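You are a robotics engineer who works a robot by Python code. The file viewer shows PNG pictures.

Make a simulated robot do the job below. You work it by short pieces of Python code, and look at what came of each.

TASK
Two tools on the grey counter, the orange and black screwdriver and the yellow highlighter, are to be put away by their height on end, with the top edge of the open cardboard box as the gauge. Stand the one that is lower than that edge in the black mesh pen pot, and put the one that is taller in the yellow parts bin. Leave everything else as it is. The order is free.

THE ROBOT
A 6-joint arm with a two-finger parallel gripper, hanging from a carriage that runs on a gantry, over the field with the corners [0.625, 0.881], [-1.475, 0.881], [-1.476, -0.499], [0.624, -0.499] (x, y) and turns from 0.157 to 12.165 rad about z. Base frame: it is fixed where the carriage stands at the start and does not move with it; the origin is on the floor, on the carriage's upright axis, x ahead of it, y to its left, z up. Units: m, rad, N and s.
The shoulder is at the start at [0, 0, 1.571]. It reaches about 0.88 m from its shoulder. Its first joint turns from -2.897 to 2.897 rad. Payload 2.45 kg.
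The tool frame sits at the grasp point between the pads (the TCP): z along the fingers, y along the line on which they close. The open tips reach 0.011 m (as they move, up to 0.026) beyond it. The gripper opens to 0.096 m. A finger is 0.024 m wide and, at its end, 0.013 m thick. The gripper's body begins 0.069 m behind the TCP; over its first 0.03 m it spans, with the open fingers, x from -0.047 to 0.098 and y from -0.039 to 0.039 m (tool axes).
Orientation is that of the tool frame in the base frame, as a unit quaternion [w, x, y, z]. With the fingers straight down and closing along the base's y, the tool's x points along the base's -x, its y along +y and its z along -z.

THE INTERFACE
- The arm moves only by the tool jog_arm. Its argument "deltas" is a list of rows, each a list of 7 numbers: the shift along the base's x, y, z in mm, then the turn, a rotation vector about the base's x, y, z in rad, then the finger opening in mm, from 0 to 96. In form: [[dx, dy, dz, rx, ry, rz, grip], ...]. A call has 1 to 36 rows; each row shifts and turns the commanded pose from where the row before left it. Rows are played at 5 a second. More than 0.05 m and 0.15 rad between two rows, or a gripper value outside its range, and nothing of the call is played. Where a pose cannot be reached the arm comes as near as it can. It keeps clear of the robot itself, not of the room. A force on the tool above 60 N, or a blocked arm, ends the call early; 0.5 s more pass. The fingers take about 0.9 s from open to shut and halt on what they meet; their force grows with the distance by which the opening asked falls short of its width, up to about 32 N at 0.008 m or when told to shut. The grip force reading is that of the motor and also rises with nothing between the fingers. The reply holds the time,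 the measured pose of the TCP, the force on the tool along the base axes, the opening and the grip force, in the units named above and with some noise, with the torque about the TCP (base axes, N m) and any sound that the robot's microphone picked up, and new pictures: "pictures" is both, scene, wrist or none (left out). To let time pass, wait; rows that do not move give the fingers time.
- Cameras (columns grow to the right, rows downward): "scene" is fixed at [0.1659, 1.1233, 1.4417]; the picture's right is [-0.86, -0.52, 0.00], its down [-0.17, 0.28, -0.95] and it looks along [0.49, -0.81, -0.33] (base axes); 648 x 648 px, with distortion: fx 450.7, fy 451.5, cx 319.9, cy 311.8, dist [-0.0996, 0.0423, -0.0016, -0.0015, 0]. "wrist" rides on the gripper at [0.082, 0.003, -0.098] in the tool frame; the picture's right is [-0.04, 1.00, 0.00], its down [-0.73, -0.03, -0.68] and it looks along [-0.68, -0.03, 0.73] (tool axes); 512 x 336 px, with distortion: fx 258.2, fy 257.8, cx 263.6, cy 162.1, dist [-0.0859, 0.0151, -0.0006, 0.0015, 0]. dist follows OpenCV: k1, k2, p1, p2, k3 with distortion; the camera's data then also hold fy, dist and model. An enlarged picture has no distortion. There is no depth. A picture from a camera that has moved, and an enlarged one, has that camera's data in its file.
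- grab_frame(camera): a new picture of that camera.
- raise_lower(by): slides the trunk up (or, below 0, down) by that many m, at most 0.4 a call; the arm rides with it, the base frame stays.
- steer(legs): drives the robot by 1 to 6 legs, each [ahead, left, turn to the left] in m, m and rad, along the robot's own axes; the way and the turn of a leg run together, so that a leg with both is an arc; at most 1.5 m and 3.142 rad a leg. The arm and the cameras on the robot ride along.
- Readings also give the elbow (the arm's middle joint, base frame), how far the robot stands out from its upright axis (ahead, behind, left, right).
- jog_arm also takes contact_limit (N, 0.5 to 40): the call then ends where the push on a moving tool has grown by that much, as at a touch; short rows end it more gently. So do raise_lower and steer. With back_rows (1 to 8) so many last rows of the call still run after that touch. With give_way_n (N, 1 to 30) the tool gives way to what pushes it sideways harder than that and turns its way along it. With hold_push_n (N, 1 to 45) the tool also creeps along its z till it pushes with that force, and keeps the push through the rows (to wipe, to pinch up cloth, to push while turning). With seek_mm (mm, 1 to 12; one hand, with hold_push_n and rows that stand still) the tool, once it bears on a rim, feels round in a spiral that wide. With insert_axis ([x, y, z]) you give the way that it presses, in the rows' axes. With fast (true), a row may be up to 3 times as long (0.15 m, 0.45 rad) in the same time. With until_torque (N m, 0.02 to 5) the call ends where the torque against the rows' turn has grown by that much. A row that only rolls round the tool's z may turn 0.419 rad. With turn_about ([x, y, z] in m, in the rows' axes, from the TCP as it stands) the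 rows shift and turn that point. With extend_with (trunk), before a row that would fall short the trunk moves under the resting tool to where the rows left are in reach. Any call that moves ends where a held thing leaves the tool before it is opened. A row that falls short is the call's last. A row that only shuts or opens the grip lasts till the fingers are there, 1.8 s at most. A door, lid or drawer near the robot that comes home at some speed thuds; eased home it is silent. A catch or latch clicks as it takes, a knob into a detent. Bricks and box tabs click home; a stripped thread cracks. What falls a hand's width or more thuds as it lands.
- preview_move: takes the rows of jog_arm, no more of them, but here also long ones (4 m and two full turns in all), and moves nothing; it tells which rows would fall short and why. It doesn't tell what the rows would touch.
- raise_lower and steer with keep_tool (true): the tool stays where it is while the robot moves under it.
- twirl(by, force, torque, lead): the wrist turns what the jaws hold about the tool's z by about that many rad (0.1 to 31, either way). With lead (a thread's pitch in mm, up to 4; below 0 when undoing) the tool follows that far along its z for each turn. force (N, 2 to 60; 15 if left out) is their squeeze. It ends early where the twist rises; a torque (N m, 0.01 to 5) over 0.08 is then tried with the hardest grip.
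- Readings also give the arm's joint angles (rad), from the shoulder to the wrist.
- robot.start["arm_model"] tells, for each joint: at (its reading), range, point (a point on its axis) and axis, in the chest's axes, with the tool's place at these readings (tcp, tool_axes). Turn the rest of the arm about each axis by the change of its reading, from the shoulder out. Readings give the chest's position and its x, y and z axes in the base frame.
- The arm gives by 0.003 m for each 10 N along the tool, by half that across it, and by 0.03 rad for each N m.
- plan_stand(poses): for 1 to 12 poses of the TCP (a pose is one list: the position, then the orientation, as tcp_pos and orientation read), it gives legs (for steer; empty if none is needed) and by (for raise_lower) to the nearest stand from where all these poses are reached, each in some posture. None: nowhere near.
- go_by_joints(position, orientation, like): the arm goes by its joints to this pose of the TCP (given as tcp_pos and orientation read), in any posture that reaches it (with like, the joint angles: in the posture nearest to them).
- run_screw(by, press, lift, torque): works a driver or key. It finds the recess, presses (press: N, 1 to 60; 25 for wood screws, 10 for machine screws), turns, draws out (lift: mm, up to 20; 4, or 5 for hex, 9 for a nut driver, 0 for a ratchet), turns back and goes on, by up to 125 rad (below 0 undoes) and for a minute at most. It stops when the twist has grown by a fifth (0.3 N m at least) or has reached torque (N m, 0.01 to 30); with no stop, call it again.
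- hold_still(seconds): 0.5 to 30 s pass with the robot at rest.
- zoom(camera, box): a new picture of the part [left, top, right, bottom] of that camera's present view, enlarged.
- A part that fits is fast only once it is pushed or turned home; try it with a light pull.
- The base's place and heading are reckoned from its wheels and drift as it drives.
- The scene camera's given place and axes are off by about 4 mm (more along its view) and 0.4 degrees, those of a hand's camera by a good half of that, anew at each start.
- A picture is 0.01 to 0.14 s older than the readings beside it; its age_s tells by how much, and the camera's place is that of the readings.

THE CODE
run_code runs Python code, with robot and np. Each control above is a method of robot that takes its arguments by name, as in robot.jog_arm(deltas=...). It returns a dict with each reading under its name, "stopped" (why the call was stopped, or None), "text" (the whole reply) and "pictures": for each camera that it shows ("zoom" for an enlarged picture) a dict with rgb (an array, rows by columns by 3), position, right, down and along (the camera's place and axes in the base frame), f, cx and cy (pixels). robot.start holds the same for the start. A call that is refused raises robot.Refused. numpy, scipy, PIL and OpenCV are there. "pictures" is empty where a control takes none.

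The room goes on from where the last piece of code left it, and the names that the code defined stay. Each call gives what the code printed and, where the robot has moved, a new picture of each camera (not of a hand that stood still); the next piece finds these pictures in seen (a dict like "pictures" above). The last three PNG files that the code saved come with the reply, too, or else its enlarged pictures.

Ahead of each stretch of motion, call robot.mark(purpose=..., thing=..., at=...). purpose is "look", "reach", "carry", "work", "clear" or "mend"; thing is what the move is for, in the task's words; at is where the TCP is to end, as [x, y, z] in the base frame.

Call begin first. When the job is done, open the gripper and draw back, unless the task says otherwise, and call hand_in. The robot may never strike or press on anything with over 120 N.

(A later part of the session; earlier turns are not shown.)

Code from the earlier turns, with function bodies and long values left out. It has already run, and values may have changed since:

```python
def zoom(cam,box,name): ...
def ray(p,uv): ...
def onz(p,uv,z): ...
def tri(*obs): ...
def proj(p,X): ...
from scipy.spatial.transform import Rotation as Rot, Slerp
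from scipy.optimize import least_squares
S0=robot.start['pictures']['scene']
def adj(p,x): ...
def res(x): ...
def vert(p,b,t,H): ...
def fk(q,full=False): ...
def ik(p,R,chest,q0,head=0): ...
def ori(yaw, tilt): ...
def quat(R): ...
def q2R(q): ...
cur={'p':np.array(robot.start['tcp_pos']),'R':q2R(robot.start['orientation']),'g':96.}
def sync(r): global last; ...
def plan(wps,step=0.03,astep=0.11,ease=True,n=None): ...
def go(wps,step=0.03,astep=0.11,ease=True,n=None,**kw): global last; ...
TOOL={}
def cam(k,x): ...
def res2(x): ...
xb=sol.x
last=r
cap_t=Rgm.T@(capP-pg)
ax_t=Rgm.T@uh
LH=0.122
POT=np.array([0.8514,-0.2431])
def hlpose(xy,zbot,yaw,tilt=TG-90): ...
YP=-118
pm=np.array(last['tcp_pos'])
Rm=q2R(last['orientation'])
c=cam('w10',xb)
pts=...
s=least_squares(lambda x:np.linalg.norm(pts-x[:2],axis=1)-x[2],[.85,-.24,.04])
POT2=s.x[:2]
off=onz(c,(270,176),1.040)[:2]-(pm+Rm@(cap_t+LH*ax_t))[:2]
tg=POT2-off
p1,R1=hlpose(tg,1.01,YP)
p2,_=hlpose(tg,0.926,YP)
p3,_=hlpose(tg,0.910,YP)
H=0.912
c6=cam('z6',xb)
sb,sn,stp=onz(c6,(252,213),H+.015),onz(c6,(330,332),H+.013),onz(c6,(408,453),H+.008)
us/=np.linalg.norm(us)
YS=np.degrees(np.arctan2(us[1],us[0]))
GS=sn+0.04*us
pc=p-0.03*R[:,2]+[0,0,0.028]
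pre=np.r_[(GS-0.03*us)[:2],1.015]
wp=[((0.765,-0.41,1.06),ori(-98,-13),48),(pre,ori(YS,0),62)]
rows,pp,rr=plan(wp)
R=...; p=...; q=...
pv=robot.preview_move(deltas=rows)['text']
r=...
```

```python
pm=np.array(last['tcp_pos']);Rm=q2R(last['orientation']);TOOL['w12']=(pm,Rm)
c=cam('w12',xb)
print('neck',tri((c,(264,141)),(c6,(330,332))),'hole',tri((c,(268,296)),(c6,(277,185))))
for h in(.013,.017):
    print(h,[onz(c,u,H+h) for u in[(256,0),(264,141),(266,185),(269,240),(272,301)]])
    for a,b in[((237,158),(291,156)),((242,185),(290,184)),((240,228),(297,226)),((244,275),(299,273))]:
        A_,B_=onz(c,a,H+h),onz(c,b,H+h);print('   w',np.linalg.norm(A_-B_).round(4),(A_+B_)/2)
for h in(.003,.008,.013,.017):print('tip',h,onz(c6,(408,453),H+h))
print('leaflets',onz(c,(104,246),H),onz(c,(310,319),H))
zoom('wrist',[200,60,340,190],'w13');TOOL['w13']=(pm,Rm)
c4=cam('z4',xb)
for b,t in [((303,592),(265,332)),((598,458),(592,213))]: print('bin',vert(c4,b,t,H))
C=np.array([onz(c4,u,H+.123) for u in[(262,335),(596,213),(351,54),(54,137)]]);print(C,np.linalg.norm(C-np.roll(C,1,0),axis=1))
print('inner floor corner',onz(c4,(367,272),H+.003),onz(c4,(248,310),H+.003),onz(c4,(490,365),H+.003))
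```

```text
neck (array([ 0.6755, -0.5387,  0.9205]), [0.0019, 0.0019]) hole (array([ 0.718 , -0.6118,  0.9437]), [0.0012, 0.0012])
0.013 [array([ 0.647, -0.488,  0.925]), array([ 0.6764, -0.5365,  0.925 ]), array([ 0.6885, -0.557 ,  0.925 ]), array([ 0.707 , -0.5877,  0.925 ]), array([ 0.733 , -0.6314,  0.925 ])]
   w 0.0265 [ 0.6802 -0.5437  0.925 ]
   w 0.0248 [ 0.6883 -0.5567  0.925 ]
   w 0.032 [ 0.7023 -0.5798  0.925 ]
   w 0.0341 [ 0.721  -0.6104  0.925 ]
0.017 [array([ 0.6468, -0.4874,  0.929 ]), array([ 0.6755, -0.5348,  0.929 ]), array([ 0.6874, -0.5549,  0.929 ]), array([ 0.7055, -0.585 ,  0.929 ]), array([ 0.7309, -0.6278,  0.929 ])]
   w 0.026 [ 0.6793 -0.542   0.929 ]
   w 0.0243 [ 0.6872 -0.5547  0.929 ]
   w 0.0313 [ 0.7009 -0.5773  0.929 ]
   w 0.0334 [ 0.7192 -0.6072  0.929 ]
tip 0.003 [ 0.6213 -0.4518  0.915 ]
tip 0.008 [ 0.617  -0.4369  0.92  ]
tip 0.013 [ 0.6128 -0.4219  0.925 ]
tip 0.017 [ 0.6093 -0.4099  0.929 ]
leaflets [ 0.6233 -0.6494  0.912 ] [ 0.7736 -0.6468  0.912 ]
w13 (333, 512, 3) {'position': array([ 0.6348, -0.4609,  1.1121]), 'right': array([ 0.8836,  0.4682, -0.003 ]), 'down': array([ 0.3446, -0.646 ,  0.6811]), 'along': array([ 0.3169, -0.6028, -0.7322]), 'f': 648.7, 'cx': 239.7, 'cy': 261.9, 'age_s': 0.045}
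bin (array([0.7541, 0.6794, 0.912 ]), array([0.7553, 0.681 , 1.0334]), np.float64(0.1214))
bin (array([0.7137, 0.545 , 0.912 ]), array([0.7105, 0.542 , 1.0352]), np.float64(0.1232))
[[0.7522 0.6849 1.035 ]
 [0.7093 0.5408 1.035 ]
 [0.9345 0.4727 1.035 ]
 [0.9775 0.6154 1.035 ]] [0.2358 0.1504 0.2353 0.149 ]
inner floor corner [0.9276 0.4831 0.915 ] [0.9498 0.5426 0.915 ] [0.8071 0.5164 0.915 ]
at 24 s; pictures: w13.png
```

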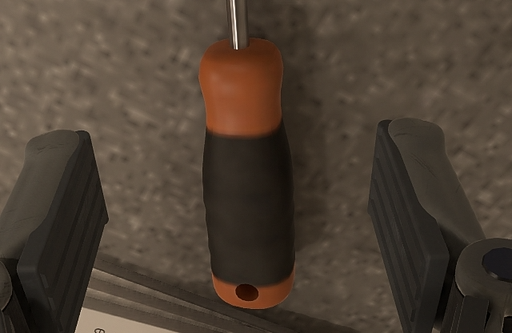

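```python
YS=-59.3;us=np.array([np.cos(np.radians(YS)),np.sin(np.radians(YS)),0]);TS=15
GS=np.array([0.7015,-0.5783,0.9425])-0.004*us
Rs_=ori(YS,TS)
r=go([(GS-0.03*Rs_[:,2],Rs_,56),(GS,Rs_,56)],step=0.014,astep=0.07)
zoom('wrist',[110,0,410,196],'w14');TOOL['w14']=(np.array(r['tcp_pos']),q2R(r['orientation']))
if not r['stopped'] and np.linalg.norm(r['force'])<4:
    r=robot.jog_arm(deltas=[[0,0,0,0,0,0,0],[0,0,0,0,0,0,0]]);cur['g']=0;last=r;print(r['text'])
    grasp2=(np.array(r['tcp_pos']),q2R(r['orientation']))
    zoom('scene',[385,250,475,340],'g7');zoom('wrist',[110,0,410,196],'w15');TOOL['w15']=grasp2
```

```text
t: 25.7
tcp_pos: [0.6977, -0.5753, 0.9433]
orientation: [0.11, 0.492, 0.861, -0.064]
force: [-0.1, 0.2, 0.6]
moment: [-0.01, -0.02, 0.02]
grip_width: 0.0553
gripper_force: 0.1
joint angles: [0.944, 0.25, 0.0, 1.175, -0.026, -1.171, 0.099]
elbow: [0.4996, -0.2852, 1.2355]
joints allow a turn about the tool's z of: [2.793, -2.967]
trunk travel left (down, up): [-0.525, 0.077]
robot x, y, heading: [0.4256, -0.1866, -0.003]
stands out: [0.317, 0.096, 0.112, 0.423]
chest position: [0.4261, -0.1872, 1.5711]
chest axes: [[1.0, 0.0, 0.0], [0.0, 1.0, 0.0], [0.0, 0.0, 1.0]]
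stopped None rows 9 err [-0.0018 -0.0004  0.0008] [ 0.0046  0.005  -0.0036]
w14 (333, 512, 3) {'position': array([ 0.6494, -0.4839,  1.018 ]), 'right': array([0.8795, 0.4759, 0.0093]), 'down': array([ 0.2495, -0.4775,  0.8426]), 'along': array([ 0.4054, -0.7386, -0.5386]), 'f': 412.4, 'cx': 263.5, 'cy': 276.5, 'age_s': 0.052}
t: 26.7
tcp_pos: [0.6976, -0.5751, 0.9438]
orientation: [0.11, 0.492, 0.861, -0.064]
force: [-0.8, 0.5, 1.2]
mean force: [-0.19, -0.16, 0.43]
moment: [-0.01, 0.04, 0.0]
grip_width: 0.0337
gripper_force: 31.8
joint angles: [0.944, 0.25, 0.0, 1.178, -0.026, -1.173, 0.099]
elbow: [0.4987, -0.288, 1.2359]
joints allow a turn about the tool's z of: [2.793, -2.967]
trunk travel left (down, up): [-0.525, 0.077]
robot x, y, heading: [0.4256, -0.1866, -0.003]
stands out: [0.308, 0.096, 0.112, 0.418]
chest position: [0.4261, -0.1872, 1.5711]
chest axes: [[1.0, 0.0, 0.0], [0.0, 1.0, 0.0], [0.0, 0.0, 1.0]]
g7 (648, 648, 3) {'position': array([0.1659, 1.1233, 1.4417]), 'right': array([-0.8553, -0.5181,  0.    ]), 'down': array([-0.1685,  0.2781, -0.9456]), 'along': array([ 0.4899, -0.8088, -0.3252]), 'f': 3173.5, 'cx': -460.0, 'cy': 443.2, 'age_s': 0.035}
w15 (333, 512, 3) {'position': array([ 0.6493, -0.4837,  1.0185]), 'right': array([0.8794, 0.476 , 0.0091]), 'down': array([ 0.2495, -0.4771,  0.8427]), 'along': array([ 0.4055, -0.7388, -0.5383]), 'f': 412.4, 'cx': 263.5, 'cy': 276.5, 'age_s': 0.048}
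at 27 s; pictures: scene, wrist, w14.png, g7.png, w15.png
```

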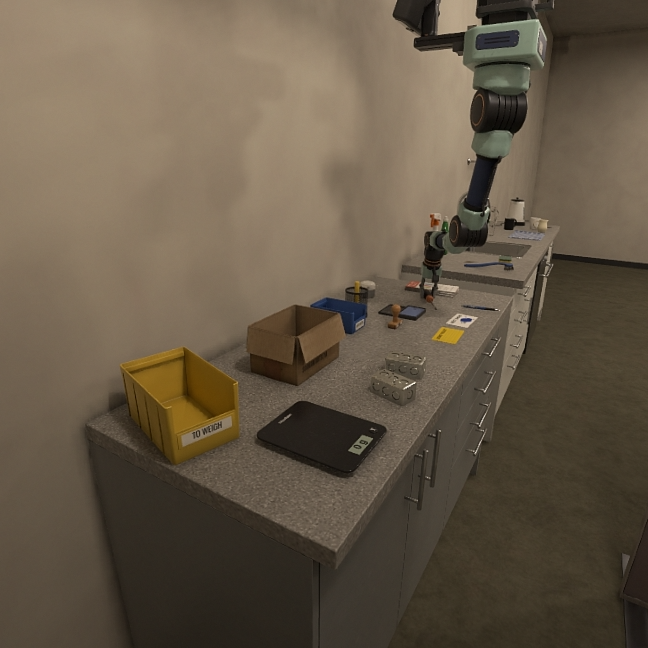

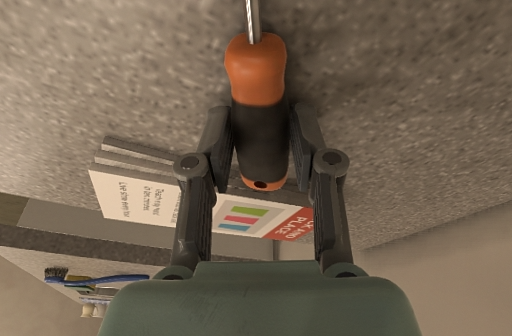

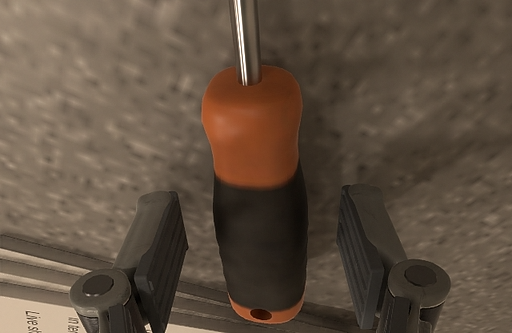

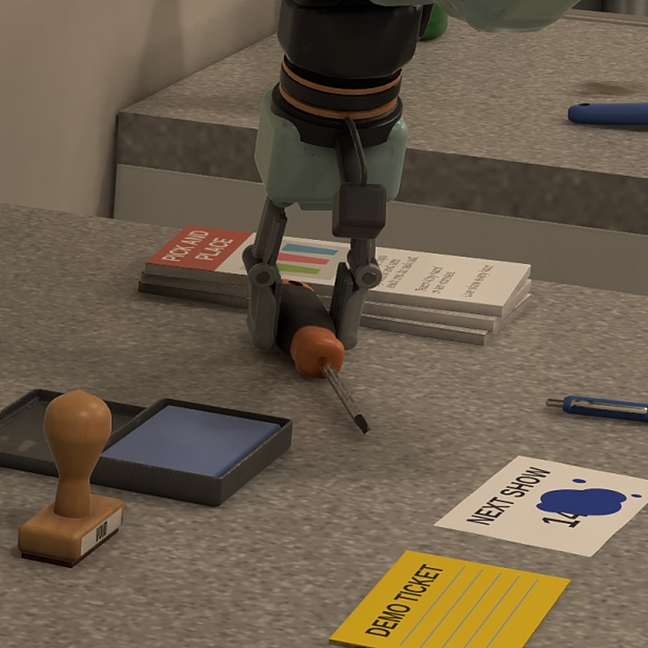

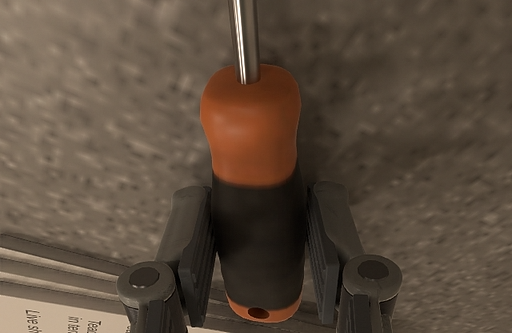

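```python
BC=C.mean(0);YB=-32
ub=np.array([np.cos(np.radians(YB)),np.sin(np.radians(YB)),0])
bx=(C[2]+C[3]-C[0]-C[1]);bx/=np.linalg.norm(bx);by=np.cross([0,0,1],bx)
PB=BC+0.048*ub+0.005*by;PB[2]=0.946;print(BC,bx,PB)
wp=[(GS+[-0.002,0.006,0.05],Rs_,0),((0.735,-0.50,1.095),ori(-53,TS),0),((0.80,-0.36,1.115),ori(-41,TS),0),((0.84,-0.22,1.115),ori(YB,TS),0)]
rows,pp,rr=plan(wp,0.028)
pv=robot.preview_move(deltas=rows)['text'];print(pv)
if 'every row is in reach' in pv:
    robot.mark(purpose='carry',thing='orange and black screwdriver',at=[float(v) for v in PB])
    r=go(wp,0.028)
    u,v=proj(S0,np.array(r['tcp_pos'])-0.045*ub)[0]
    zoom('scene',[int(u-45),int(v-45),int(u+45),int(v+45)],'g8');zoom('wrist',[110,0,410,196],'w16');TOOL['w16']=(np.array(r['tcp_pos']),q2R(r['orientation']))
```

```text
[0.8434 0.5784 1.035 ] [ 0.9564 -0.2921  0.    ] [0.8855 0.5578 0.946 ]
every row is in reach
t: 30.9
tcp_pos: [0.8385, -0.2195, 1.1156]
orientation: [0.124, 0.272, 0.953, -0.039]
force: [-0.4, -0.4, -1.1]
moment: [-0.02, -0.05, 0.02]
grip_width: 0.0337
gripper_force: 31.9
joint angles: [0.002, 0.119, 0.0, 1.927, -0.148, -1.824, 0.504]
elbow: [0.5027, -0.1877, 1.223]
joints allow a turn about the tool's z of: [2.443, -3.491]
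trunk travel left (down, up): [-0.525, 0.077]
robot x, y, heading: [0.4256, -0.1866, -0.003]
stands out: [0.443, 0.094, 0.112, 0.11]
chest position: [0.4261, -0.1872, 1.5711]
chest axes: [[1.0, 0.0, 0.0], [0.0, 1.0, 0.0], [0.0, 0.0, 1.0]]
stopped None rows 19 err [-0.0015  0.0005  0.0006] [-0.0053  0.0045  0.0016]
g8 (648, 648, 3) {'position': array([0.1659, 1.1233, 1.4417]), 'right': array([-0.8553, -0.5181,  0.    ]), 'down': array([-0.1685,  0.2781, -0.9456]), 'along': array([ 0.4899, -0.8088, -0.3252]), 'f': 3220.5, 'cx': 20.4, 'cy': 688.9, 'age_s': 0.017}
w16 (333, 512, 3) {'position': array([ 0.7509, -0.16  ,  1.1891]), 'right': array([0.562 , 0.8272, 0.0022]), 'down': array([ 0.441 , -0.3017,  0.8453]), 'along': array([ 0.6998, -0.474 , -0.5344]), 'f': 412.4, 'cx': 263.5, 'cy': 276.5, 'age_s': 0.03}
at 31 s; pictures: scene, wrist, g8.png, w16.png
```

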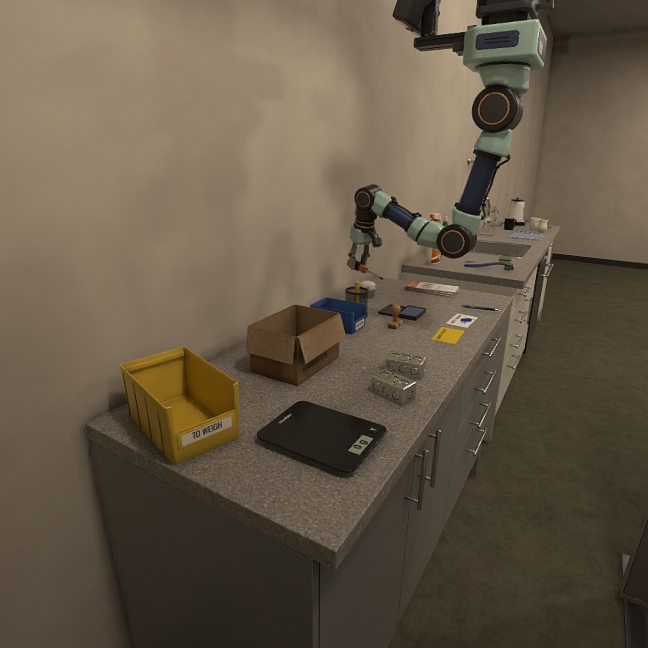

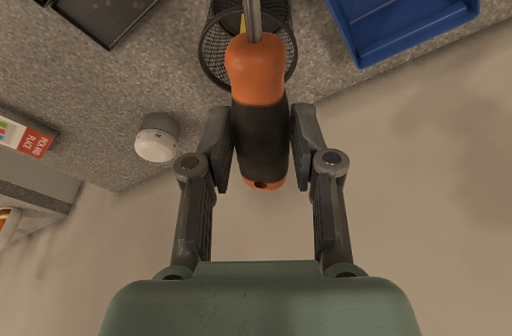

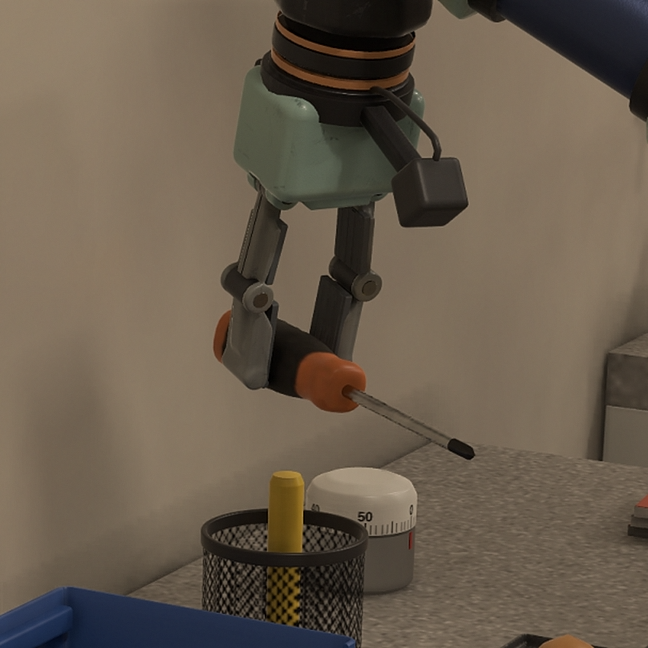

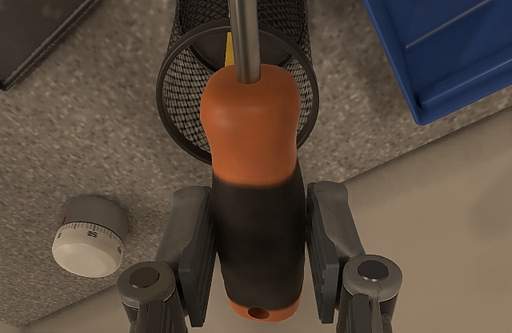

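```python
def onplane(p,uv,P,n):
    o,d=ray(p,uv);return o+d*((P-o)@n)/(d@n)
pm,Rm=TOOL['w16'];c=cam('g8',xb)
T_=[onplane(c,u,pm,Rm[:,1]) for u in[(474,455),(347,392),(228,334)]];print(T_,np.linalg.norm(T_[0]-T_[2]))
assert T_[0][2]>1.065
d=PB-pm;d[2]=0
leg=Rot.from_euler('z',-last['robot x, y, heading'][2]).apply(d);print(leg)
r=robot.steer(legs=[[float(leg[0]),float(leg[1]),0]]);print(r['text'],r['stopped']);sync(r)
zoom('scene',[95,265,275,445],'g9');zoom('wrist',[0,0,512,336],'w17');TOOL['w17']=(np.array(r['tcp_pos']),q2R(r['orientation']))
u,v=proj(S0,np.array(r['tcp_pos'])-0.045*ub)[0]
zoom('scene',[int(u-50),int(v-50),int(u+50),int(v+50)],'g10');
```

```text
[array([ 0.7089, -0.139 ,  1.0903]), array([ 0.7967, -0.1936,  1.0964]), array([ 0.8892, -0.2512,  1.1022])] 0.2126523724286579
[0.0447 0.7774 0.    ]
t: 35.1
tcp_pos: [0.8918, 0.527, 1.1151]
orientation: [0.124, 0.285, 0.95, -0.04]
force: [0.8, -0.1, -0.7]
moment: [0.0, -0.06, 0.0]
grip_width: 0.0337
gripper_force: 31.9
joint angles: [0.003, 0.117, 0.0, 1.925, -0.147, -1.82, 0.503]
elbow: [0.5562, 0.5651, 1.2236]
trunk travel left (down, up): [-0.525, 0.077]
robot x, y, heading: [0.4775, 0.5702, -0.024]
stands out: [0.443, 0.094, 0.112, 0.11]
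chest position: [0.4802, 0.5705, 1.5711]
chest axes: [[0.9997, -0.0248, 0.0], [0.0248, 0.9997, -0.0001], [0.0, 0.0001, 1.0]] None
g9 (648, 648, 3) {'position': array([0.1659, 1.1233, 1.4417]), 'right': array([-0.8553, -0.5181,  0.    ]), 'down': array([-0.1685,  0.2781, -0.9456]), 'along': array([ 0.4899, -0.8088, -0.3252]), 'f': 1565.4, 'cx': 804.1, 'cy': 168.2, 'age_s': 0.027}
w17 (333, 512, 3) {'position': array([0.8065, 0.5877, 1.1893]), 'right': array([0.5825, 0.8128, 0.0045]), 'down': array([ 0.4315, -0.3139,  0.8457]), 'along': array([ 0.6888, -0.4907, -0.5335]), 'f': 227.0, 'cx': 266.0, 'cy': 159.7, 'age_s': 0.04}
g10 (648, 648, 3) {'position': array([0.1659, 1.1233, 1.4417]), 'right': array([-0.8553, -0.5181,  0.    ]), 'down': array([-0.1685,  0.2781, -0.9456]), 'along': array([ 0.4899, -0.8088, -0.3252]), 'f': 2831.6, 'cx': 1240.2, 'cy': 219.2, 'age_s': 0.027}
at 35 s; pictures: scene, wrist, g9.png, w17.png, g10.png
```

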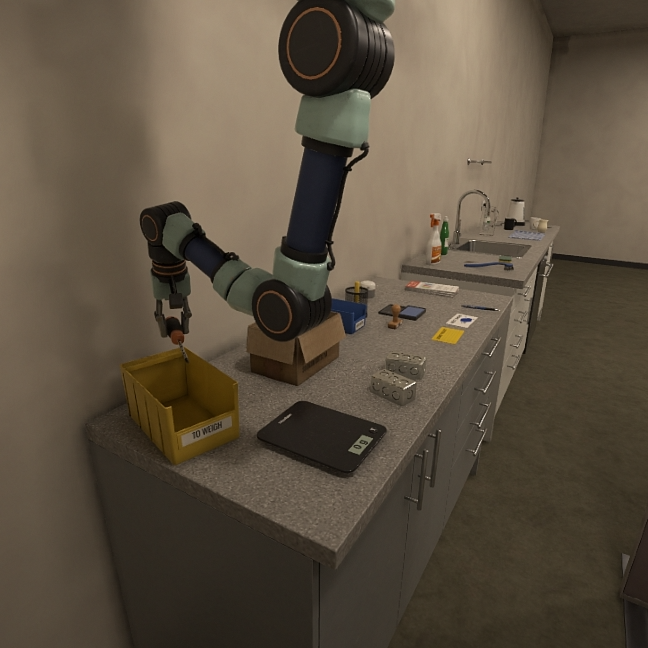

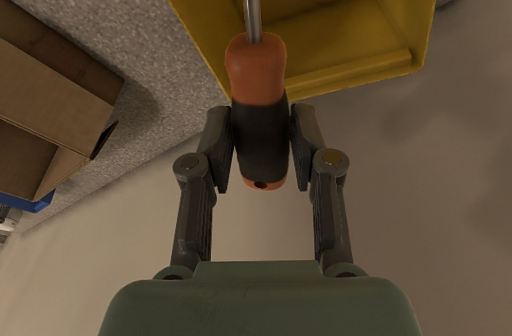

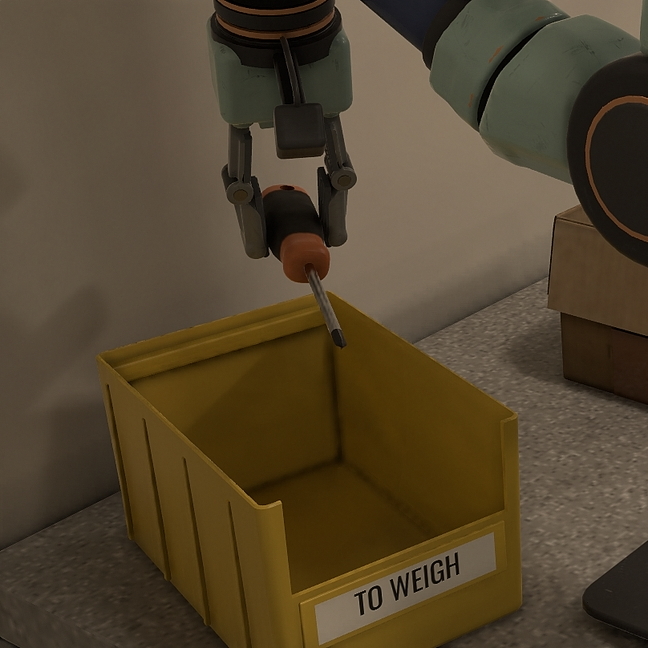

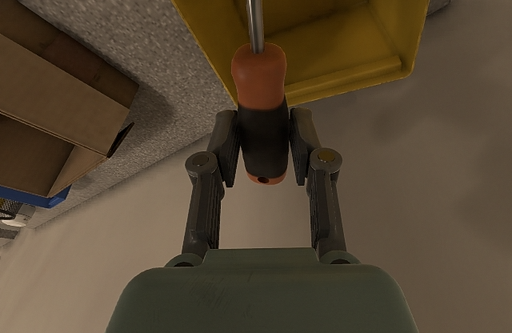

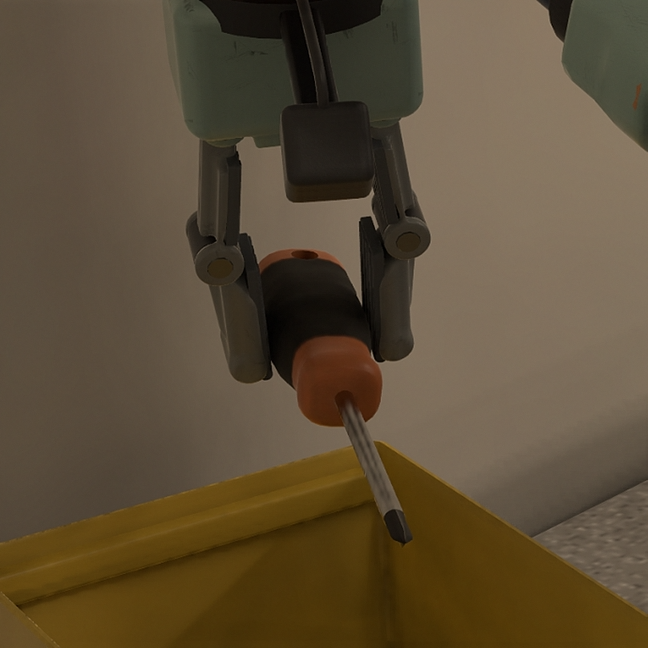

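```python
zoom('wrist',[280,0,450,112],'w18');TOOL['w18']=TOOL['w17']
zoom('wrist',[140,0,310,112],'w19');TOOL['w19']=TOOL['w17']
def intool(c,T):
    p,R=T;q=dict(c)
    for k in('right','down','along'):q[k]=R.T@c[k]
    q['position']=R.T@(c['position']-p);return q
t8=intool(cam('g8',xb),TOOL['w16']);t10=intool(cam('g10',xb),TOOL['w17']);t7=intool(cam('g7',xb),grasp2);tw=intool(cam('w16',xb),TOOL['w16']);t12=intool(cam('w12',xb),grasp2)
print('tip',tri((t8,(474,455)),(t10,(406,543)),(t7,(367,432))))
print('neck',tri((t8,(347,392)),(t10,(343,400)),(t7,(325,367))),tri((t8,(347,392)),(tw,(249,77))),tri((t10,(343,400)),(tw,(249,77))),tri((t12,(264,139)),(tw,(249,77))))
print('hole',tri((t10,(304,255)),(tw,(258,313))),tri((t12,(268,296)),(tw,(258,313))))
print([TOOL['w16'][1].T@(t-TOOL['w16'][0]) for t in T_])
c=cam('w17',xb)
print([onz(c,u,1.035) for u in[(411,79),(430,0),(290,106),(171,0),(235,103)]])
print(C)
```

```text
w18 (333, 512, 3) {'position': array([0.8065, 0.5877, 1.1893]), 'right': array([0.5825, 0.8128, 0.0045]), 'down': array([ 0.4315, -0.3139,  0.8457]), 'along': array([ 0.6888, -0.4907, -0.5335]), 'f': 691.8, 'cx': -34.3, 'cy': 467.5, 'age_s': 0.04}
w19 (333, 512, 3) {'position': array([0.8065, 0.5877, 1.1893]), 'right': array([0.5825, 0.8128, 0.0045]), 'down': array([ 0.4315, -0.3139,  0.8457]), 'along': array([ 0.6888, -0.4907, -0.5335]), 'f': 710.4, 'cx': 370.0, 'cy': 471.4, 'age_s': 0.04}
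tip (array([ 0.154 ,  0.0001, -0.0144]), [0.0005, 0.0011, 0.0015])
neck (array([0.0545, 0.0011, 0.0058]), [0.0009, 0.0023, 0.0032]) (array([0.052 , 0.0001, 0.006 ]), [0.0004, 0.0004]) (array([0.0519, 0.0012, 0.0053]), [0.0008, 0.0008]) (array([0.0448, 0.0002, 0.0283]), [0.0009, 0.0009])
hole (array([-0.0277, -0.0001,  0.0011]), [0.0012, 0.0012]) (array([-0.0448, -0.0012,  0.0171]), [0.0011, 0.0011])
[array([ 0.1539,  0.    , -0.0149]), array([0.0525, 0.    , 0.0059]), array([-0.0543, -0.    ,  0.0283])]
[array([0.9761, 0.6158, 1.035 ]), array([0.9179, 0.6333, 1.035 ]), array([0.9442, 0.5196, 1.035 ]), array([0.8263, 0.5055, 1.035 ]), array([0.9114, 0.4805, 1.035 ])]
[[0.7522 0.6849 1.035 ]
 [0.7093 0.5408 1.035 ]
 [0.9345 0.4727 1.035 ]
 [0.9775 0.6154 1.035 ]]
at 35 s; pictures: w18.png, w19.png
```

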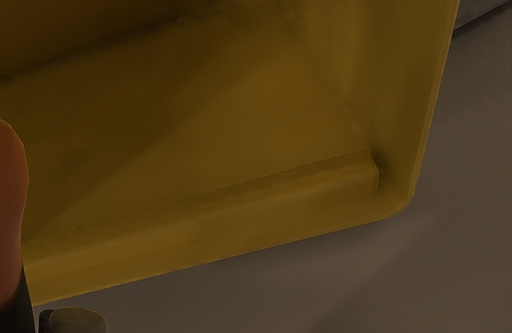

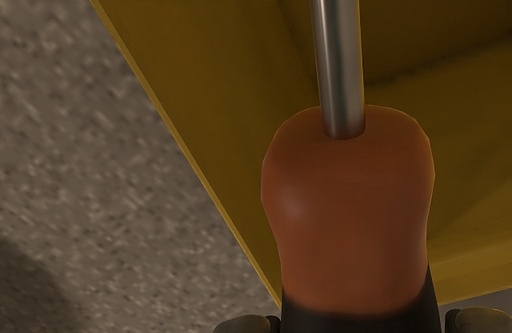

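```python
c=cam('w18',xb);c2=cam('w19',xb)
ab=lambda P:np.array([(P-BC)@bx,(P-BC)@by,P[2]])
print('rim',[ab(onz(c,u,1.035)) for u in[(35,305),(380,220),(414,195),(460,0)]],[ab(onz(c2,u,1.035)) for u in[(90,0),(278,308)]])
t=tri((c,(370,151)),(cam('z4',xb),(90,172)));print('ledge',ab(onz(c,(378,173),1.02)),ab(onz(c,(378,192),1.02)))
YB=-37;Rb=ori(YB,TS)
tip_t=np.array([.154,0,-.0146]);butt_t=np.array([-.053,0,.028])
e=[Rb@tip_t@bx,Rb@(butt_t+[0,.013,0])@bx,Rb@(butt_t-[0,.013,0])@bx];print(e)
a0=-(min(e)+max(e))/2-0.001
def pb(da,z):
    P=BC+(a0+da)*bx-0.008*by;P[2]=z;return P
wp=[(pb(-0.007,1.07),Rb,0),(pb(-0.006,1.015),Rb,0),(pb(0,0.985),Rb,0),(pb(0,0.957),Rb,0)]
rows,pp,rr=plan(wp,0.016)
for p,R in zip(pp,rr.as_matrix()):print(ab(p),ab(p+R@tip_t),ab(p+R@(butt_t+[0,.013,0])),ab(p+R@[-.047,-.02,-.069]),ab(p+R@[.098,.02,-.08]))
pv=robot.preview_move(deltas=rows)['text'];print(pv)
```

```text
rim [array([ 0.1137, -0.0281,  1.035 ]), array([0.1131, 0.0673, 1.035 ]), array([0.1073, 0.0744, 1.035 ]), array([0.0588, 0.0741, 1.035 ])] [array([ 0.0103, -0.0747,  1.035 ]), array([ 0.0994, -0.0748,  1.035 ])]
ledge [0.1103 0.0708 1.02  ] [0.117  0.0717 1.02  ]
[np.float64(-0.1433188331532501), np.float64(0.059360792409861037), np.float64(0.050461837886287726)]
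[ 0.0614 -0.0351  1.1151] [-0.085   0.008   1.0894] [ 0.1211 -0.0392  1.1017] [ 0.0823 -0.0616  1.194 ] [-0.0435  0.0171  1.167 ]
[ 0.0571 -0.0309  1.1112] [-0.089   0.0131  1.0855] [ 0.1168 -0.0354  1.0977] [ 0.0778 -0.0576  1.19  ] [-0.0475  0.0219  1.163 ]
[ 0.049  -0.0229  1.1027] [-0.0965  0.023   1.0771] [ 0.1086 -0.0282  1.0893] [ 0.0693 -0.05    1.1816] [-0.0549  0.0311  1.1546]
[ 0.0406 -0.0146  1.0914] [-0.1041  0.0337  1.0657] [ 0.1001 -0.0208  1.078 ] [ 0.0604 -0.0421  1.1702] [-0.0625  0.041   1.1433]
[ 0.0352 -0.0092  1.0791] [-0.1087  0.0413  1.0534] [ 0.0947 -0.0164  1.0658] [ 0.0546 -0.0372  1.158 ] [-0.067   0.0479  1.131 ]
[ 0.034  -0.008   1.0661] [-0.1093  0.0442  1.0403] [ 0.0933 -0.0158  1.0528] [ 0.053  -0.0362  1.1449] [-0.0676  0.0503  1.118 ]
[ 0.0341 -0.008   1.0515] [-0.1092  0.0442  1.0257] [ 0.0935 -0.0158  1.0381] [ 0.0531 -0.0362  1.1303] [-0.0674  0.0503  1.1034]
[ 0.0344 -0.008   1.0358] [-0.1089  0.0442  1.0101] [ 0.0937 -0.0158  1.0225] [ 0.0534 -0.0362  1.1146] [-0.0672  0.0503  1.0877]
[ 0.0348 -0.008   1.0201] [-0.1085  0.0442  0.9944] [ 0.0942 -0.0158  1.0068] [ 0.0538 -0.0362  1.0989] [-0.0668  0.0503  1.072 ]
[ 0.0367 -0.008   1.0051] [-0.1067  0.0442  0.9794] [ 0.096  -0.0158  0.9918] [ 0.0557 -0.0362  1.0839] [-0.0649  0.0503  1.057 ]
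[ 0.0405 -0.008   0.9903] [-0.1028  0.0442  0.9645] [ 0.0999 -0.0158  0.977 ] [ 0.0595 -0.0362  1.0691] [-0.061   0.0503  1.0422]
[ 0.041  -0.008   0.9753] [-0.1023  0.0442  0.9495] [ 0.1003 -0.0158  0.9619] [ 0.06   -0.0362  1.0541] [-0.0606  0.0503  1.0272]
[ 0.041  -0.008   0.9631] [-0.1023  0.0442  0.9374] [ 0.1003 -0.0158  0.9498] [ 0.06   -0.0362  1.0419] [-0.0606  0.0503  1.015 ]
[ 0.041 -0.008  0.957] [-0.1023  0.0442  0.9312] [ 0.1003 -0.0158  0.9437] [ 0.06   -0.0362  1.0358] [-0.0606  0.0503  1.0089]
every row is in reach
at 35 s; pictures: scene, wrist
```

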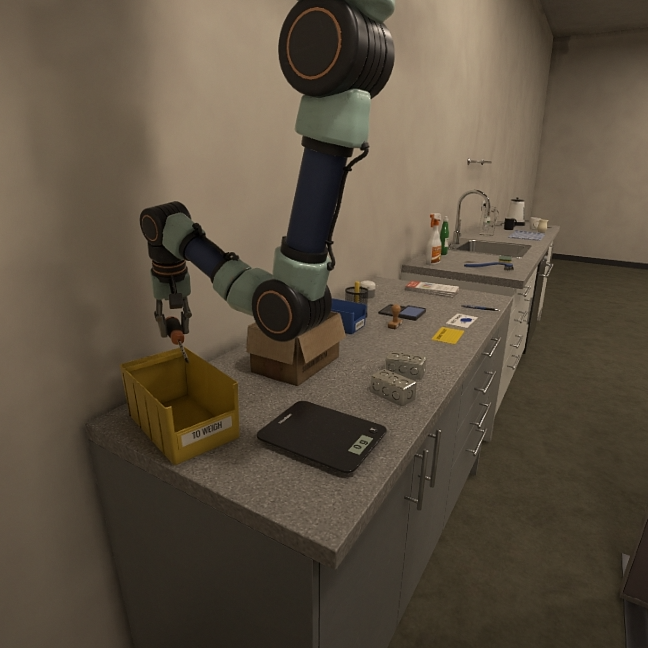

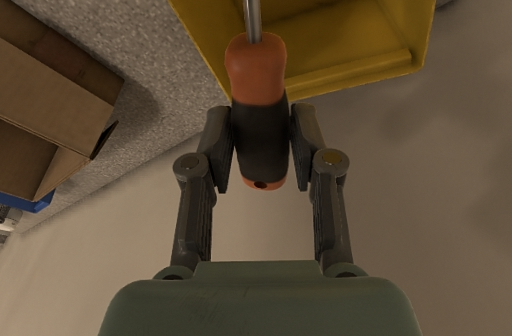

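```python
a0-=0.0015
robot.mark(purpose='carry',thing='orange and black screwdriver',at=[float(v) for v in pb(0,0.947)])
r=go([(pb(-0.003,1.085)-0.003*by,ori(-36.5,TS),0),(pb(-0.007,1.058),Rb,0)],0.016)
TOOL['w20']=(np.array(r['tcp_pos']),q2R(r['orientation']))
zoom('scene',[105,300,255,450],'g11');zoom('wrist',[110,40,410,236],'w20');
```

```text
t: 37.1
tcp_pos: [0.872, 0.5621, 1.0578]
orientation: [0.124, 0.316, 0.939, -0.042]
force: [1.3, -0.3, -0.9]
moment: [-0.02, -0.04, -0.02]
grip_width: 0.0337
gripper_force: 32.1
joint angles: [-0.101, 0.024, 0.0, 1.841, -0.175, -1.665, 0.691]
elbow: [0.5243, 0.5736, 1.2181]
joints allow a turn about the tool's z of: [2.269, -3.665]
trunk travel left (down, up): [-0.525, 0.077]
robot x, y, heading: [0.4776, 0.5704, -0.024]
stands out: [0.423, 0.094, 0.112, 0.11]
chest position: [0.4803, 0.5707, 1.5711]
chest axes: [[0.9997, -0.0248, 0.0], [0.0248, 0.9997, 0.0], [0.0, 0.0, 1.0]]
stopped None rows 7 err [-0.0001  0.0008 -0.0002] [-0.001  -0.0005 -0.0035]
g11 (648, 648, 3) {'position': array([0.1659, 1.1233, 1.4417]), 'right': array([-0.8553, -0.5181,  0.    ]), 'down': array([-0.1685,  0.2781, -0.9456]), 'along': array([ 0.4899, -0.8088, -0.3252]), 'f': 1872.0, 'cx': 917.8, 'cy': 52.9, 'age_s': 0.042}
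w20 (333, 512, 3) {'position': array([0.7902, 0.6283, 1.1307]), 'right': array([0.6339, 0.7734, 0.01  ]), 'down': array([ 0.4076, -0.3451,  0.8455]), 'along': array([ 0.6573, -0.5318, -0.534 ]), 'f': 417.6, 'cx': 263.3, 'cy': 207.9, 'age_s': 0.021}
at 37 s; pictures: scene, wrist, g11.png, w20.png
```

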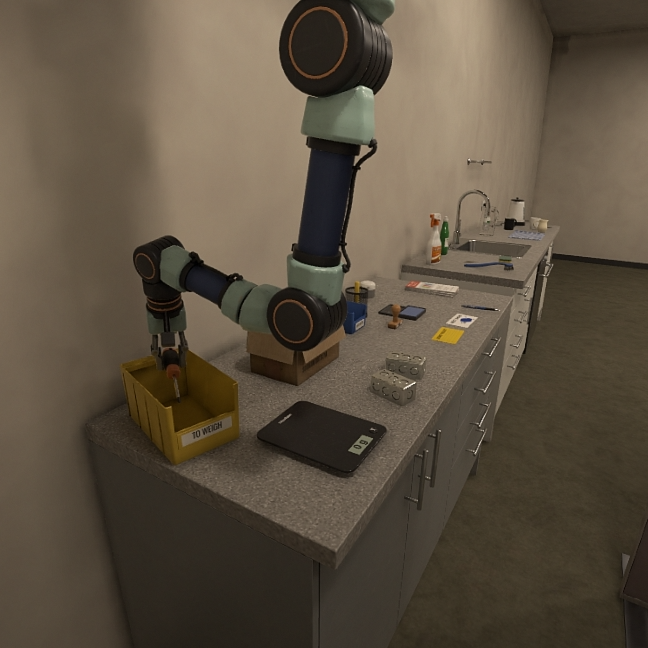

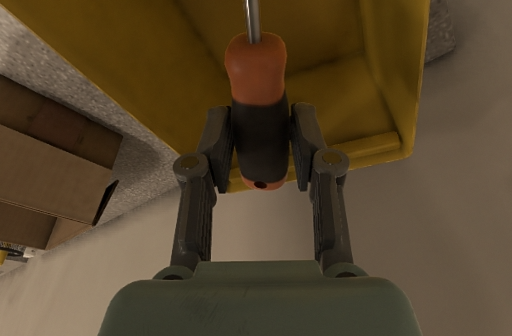

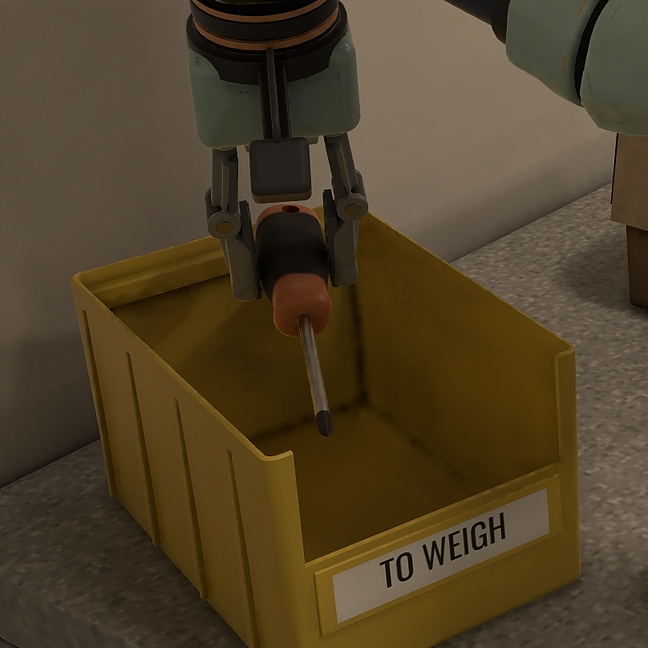

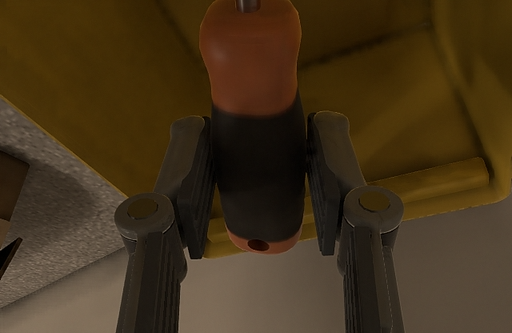

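```python
c=cam('w18',xb);c2=cam('w20',xb)
for a,b in[((370,151),(483,157)),((378,173),(490,175)),((404,209),(505,199))]:
    t=tri((c,a),(c2,b));print(ab(t[0]),t[1])
print([ab(onz(c2,u,1.035)) for u in[(205,259),(315,237),(500,201)]])
pm,Rm=TOOL['w20']
print('tip',ab(pm+Rm@tip_t),ab(onz(cam('g11',xb),(327,436),(pm+Rm@tip_t)[2])),'butt',ab(pm+Rm@(butt_t+[0,.013,0])))
cg=cam('g11',xb)
print('front wall top',[ab(onplane(cg,u,BC-0.1177*bx,bx)) for u in[(305,563),(561,464)]])
print('front posts',[ab(onz(cg,u,1.035)) for u in[(292,452),(557,353)]], 'foot',[ab(onz(cam('z4',xb),u,H)) for u in[(315,589),(590,463)]])
```

```text
[0.1086 0.0708 1.0125] [0.0002, 0.0002]
[0.1086 0.0705 1.0224] [0.0007, 0.0007]
[0.1133 0.074  1.0331] [0.0003, 0.0003]
[array([ 0.1118, -0.0715,  1.035 ]), array([ 0.1111, -0.0101,  1.035 ]), array([0.1111, 0.0717, 1.035 ])]
tip [-0.111   0.0454  1.0319] [-0.1108  0.045   1.0319] butt [ 0.0915 -0.0153  1.0445]
front wall top [array([-0.1177,  0.0635,  0.9808]), array([-0.1177, -0.0619,  0.9787])]
front posts [array([-0.1187,  0.0637,  1.035 ]), array([-0.116 , -0.0647,  1.035 ])] foot [array([-0.1163,  0.066 ,  0.912 ]), array([-0.1152, -0.0651,  0.912 ])]
at 37 s; pictures: none, as the robot has not moved
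```

```python
r=go([(pb(-0.001,1.03),Rb,0),(pb(0.0005,1.0),Rb,0),(pb(0.0015,0.97),Rb,0),(pb(0.0015,0.956),Rb,0)],0.005,ease=False,contact_limit=3.0)
if not r['stopped']:
    r=go([(pb(0.0015,0.942),Rb,0)],n=7,ease=False,contact_limit=2.5)
zoom('scene',[105,320,255,470],'g11');zoom('wrist',[110,40,410,236],'w21');
```

```text
t: 41.8
tcp_pos: [0.8801, 0.5591, 0.9563]
orientation: [0.124, 0.315, 0.94, -0.043]
force: [0.1, 0.4, -0.7]
moment: [-0.01, -0.04, 0.0]
grip_width: 0.0337
gripper_force: 31.8
joint angles: [-0.093, 0.045, 0.0, 1.484, -0.178, -1.332, 0.742]
elbow: [0.5316, 0.5749, 1.219]
joints allow a turn about the tool's z of: [2.269, -3.665]
trunk travel left (down, up): [-0.525, 0.077]
robot x, y, heading: [0.4776, 0.5704, -0.024]
stands out: [0.431, 0.094, 0.112, 0.11]
chest position: [0.4803, 0.5707, 1.5711]
chest axes: [[0.9997, -0.0248, 0.0], [0.0248, 0.9997, 0.0], [0.0, 0.0, 1.0]]
stopped None rows 21 err [-0.0001  0.0003  0.0003] [-0.003   0.0005 -0.0013]
t: 43.6
tcp_pos: [0.88, 0.5592, 0.9471]
orientation: [0.124, 0.315, 0.94, -0.043]
force: [-0.2, -0.1, -2.0]
moment: [-0.02, -0.03, 0.0]
grip_width: 0.0337
gripper_force: 31.9
joint angles: [-0.093, 0.051, 0.0, 1.449, -0.18, -1.304, 0.747]
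elbow: [0.5334, 0.5744, 1.2178]
joints allow a turn about the tool's z of: [2.269, -3.665]
trunk travel left (down, up): [-0.525, 0.077]
robot x, y, heading: [0.4776, 0.5704, -0.024]
stands out: [0.432, 0.094, 0.112, 0.11]
chest position: [0.4803, 0.5707, 1.571]
chest axes: [[0.9997, -0.0248, 0.0], [0.0248, 0.9997, 0.0], [0.0, 0.0, 1.0]]
stopped in row 7: the force on the tool changed by as much as was asked; the commanded pose now lies on the row's line, as far along as the tool got
stopped stopped in row 7: the force on the tool changed by as much as was asked; the commanded pose now lies on the row's line, as far along as the tool got rows 7 err [-0.0002  0.0004  0.0051] [-0.003   0.0005 -0.0013]
g11 (648, 648, 3) {'position': array([0.1659, 1.1233, 1.4417]), 'right': array([-0.8553, -0.5181,  0.    ]), 'down': array([-0.1685,  0.2781, -0.9456]), 'along': array([ 0.4899, -0.8088, -0.3252]), 'f': 1865.6, 'cx': 916.8, 'cy': -31.1, 'age_s': 0.024}
w21 (333, 512, 3) {'position': array([0.7986, 0.6258, 1.0205]), 'right': array([0.634 , 0.7733, 0.0095]), 'down': array([ 0.4061, -0.3434,  0.8468]), 'along': array([ 0.6581, -0.533 , -0.5318]), 'f': 417.6, 'cx': 263.3, 'cy': 207.9, 'age_s': 0.038}
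at 44 s; pictures: scene, wrist, g11.png, w21.png
```

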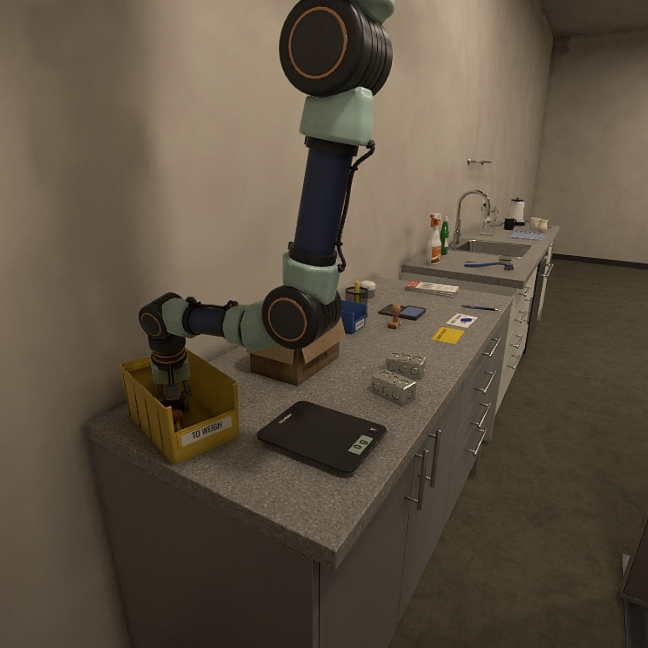

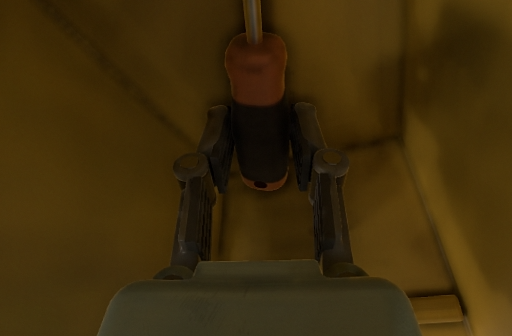

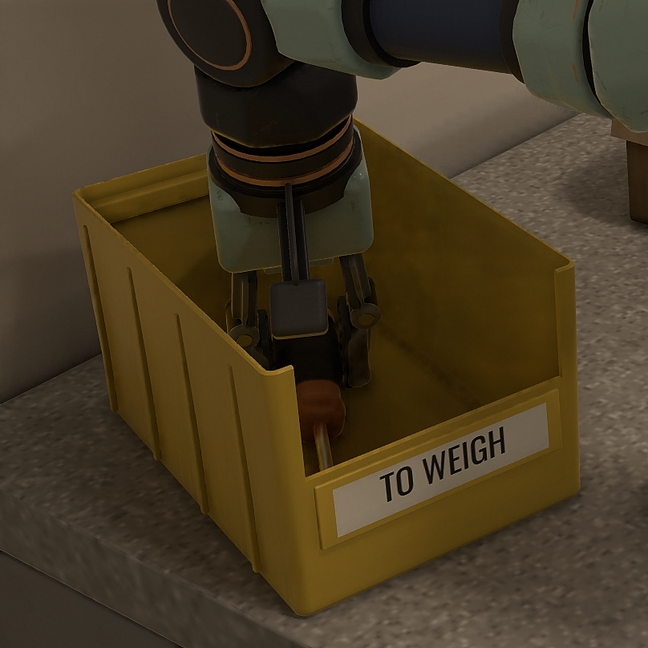

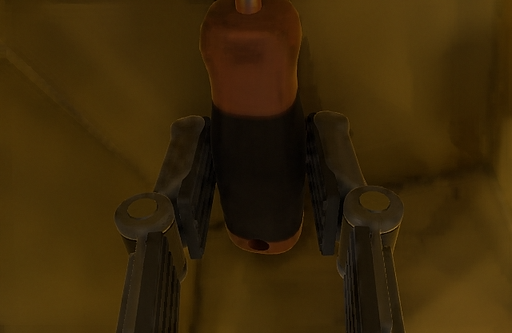

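```python
p=cur['p'].copy();R=cur['R'].copy()
end=np.array([0.80,0.585,1.15])
wp=[(p+[0,0,0.06],R,50),(p+[-0.003,0.001,0.135],R,50),(end,R,80)]
cur['g']=50
pv=robot.preview_move(deltas=plan(wp,0.024)[0])['text'];print(pv)
assert 'every row is in reach' in pv
robot.mark(purpose='clear',thing='orange and black screwdriver',at=[float(v) for v in end])
r=robot.jog_arm(deltas=[[0,0,0,0,0,0,50]]);print(r['grip_width'],r['force'],r['stopped'])
r=go(wp,0.024)
zoom('scene',[110,335,250,475],'f1');zoom('scene',[330,250,510,430],'f2');zoom('scene',[235,280,355,400],'f3');
```

```text
every row is in reach
0.0495 [1.0, -0.6, 0.8] None
t: 46.9
tcp_pos: [0.7986, 0.585, 1.1506]
orientation: [0.126, 0.314, 0.94, -0.041]
force: [-0.7, 0.0, 0.2]
moment: [0.02, 0.0, 0.01]
grip_width: 0.0802
gripper_force: 0.1
joint angles: [-0.204, -0.079, 0.0, 2.274, -0.215, -2.002, 0.716]
elbow: [0.4883, 0.5728, 1.2165]
joints allow a turn about the tool's z of: [2.269, -3.665]
trunk travel left (down, up): [-0.525, 0.077]
robot x, y, heading: [0.4776, 0.5704, -0.024]
stands out: [0.362, 0.094, 0.112, 0.11]
chest position: [0.4802, 0.5707, 1.5711]
chest axes: [[0.9997, -0.0248, -0.0001], [0.0248, 0.9997, 0.0], [0.0001, 0.0, 1.0]]
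stopped None rows 12 err [-0.0014  0.      0.0006] [ 0.0023 -0.0049  0.0025]
f1 (648, 648, 3) {'position': array([0.1659, 1.1233, 1.4417]), 'right': array([-0.8553, -0.5181,  0.    ]), 'down': array([-0.1685,  0.2781, -0.9456]), 'along': array([ 0.4899, -0.8088, -0.3252]), 'f': 1997.0, 'cx': 958.4, 'cy': -100.6, 'age_s': 0.034}
f2 (648, 648, 3) {'position': array([0.1659, 1.1233, 1.4417]), 'right': array([-0.8553, -0.5181,  0.    ]), 'down': array([-0.1685,  0.2781, -0.9456]), 'along': array([ 0.4899, -0.8088, -0.3252]), 'f': 1578.3, 'cx': -35.5, 'cy': 221.4, 'age_s': 0.034}
f3 (648, 648, 3) {'position': array([0.1659, 1.1233, 1.4417]), 'right': array([-0.8553, -0.5181,  0.    ]), 'down': array([-0.1685,  0.2781, -0.9456]), 'along': array([ 0.4899, -0.8088, -0.3252]), 'f': 2417.8, 'cx': 458.5, 'cy': 171.3, 'age_s': 0.034}
at 47 s; pictures: scene, wrist, f1.png, f2.png, f3.png
```

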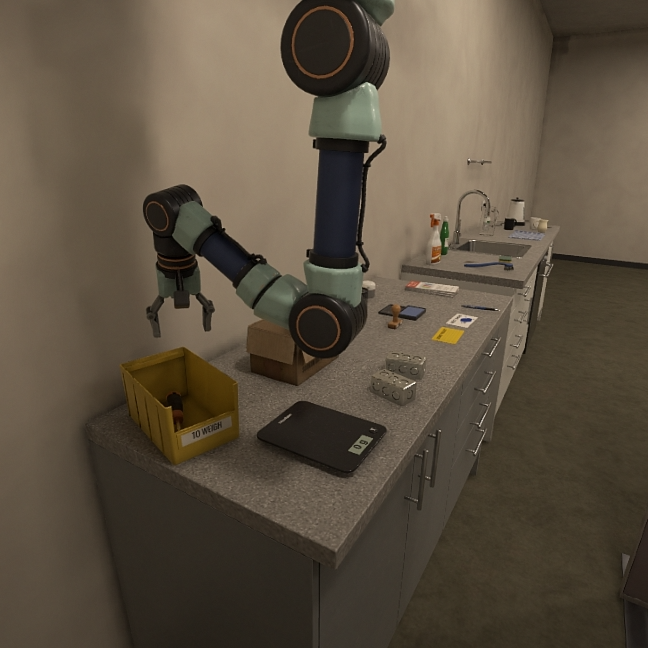

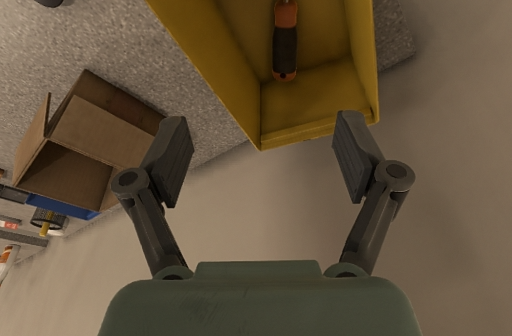

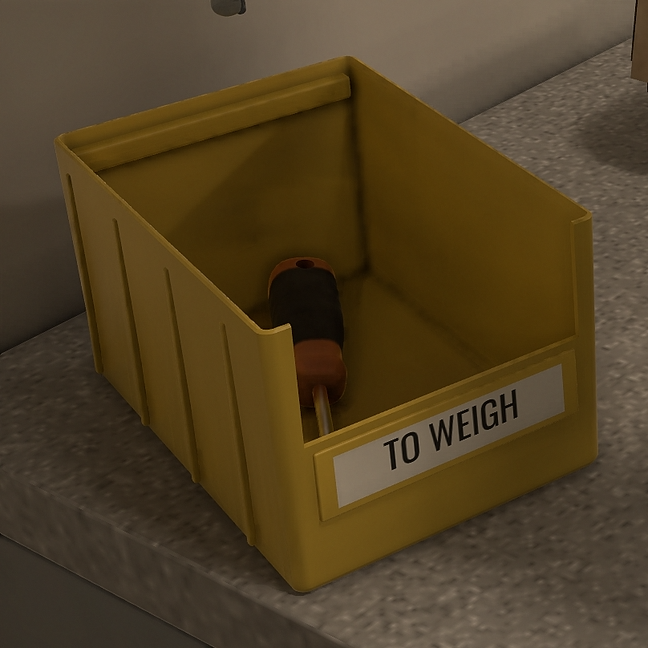

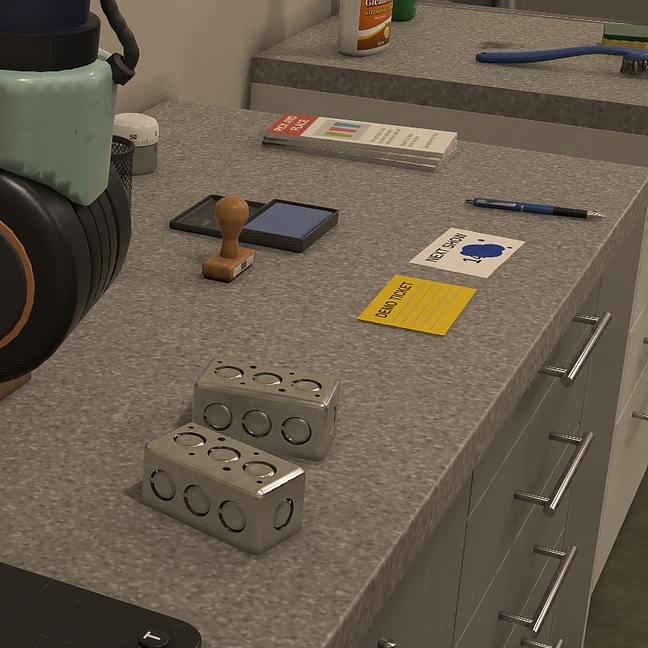

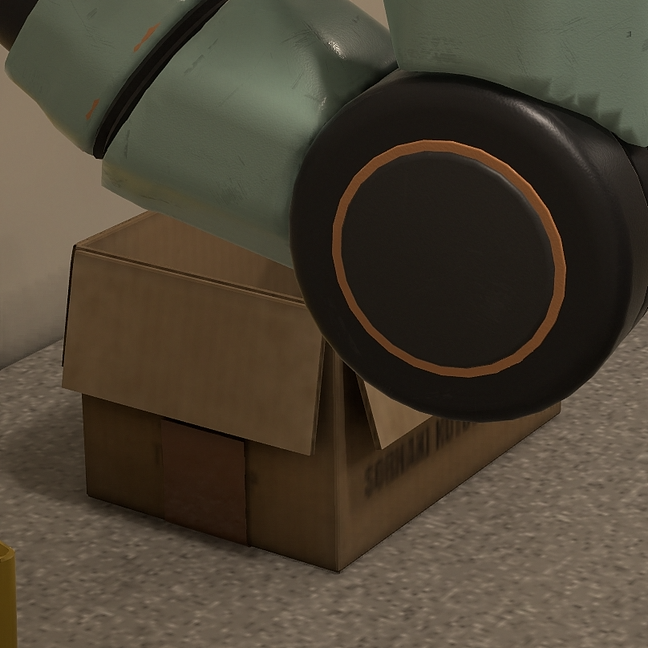

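Request:
hand_in()

```text
Handed in.
```

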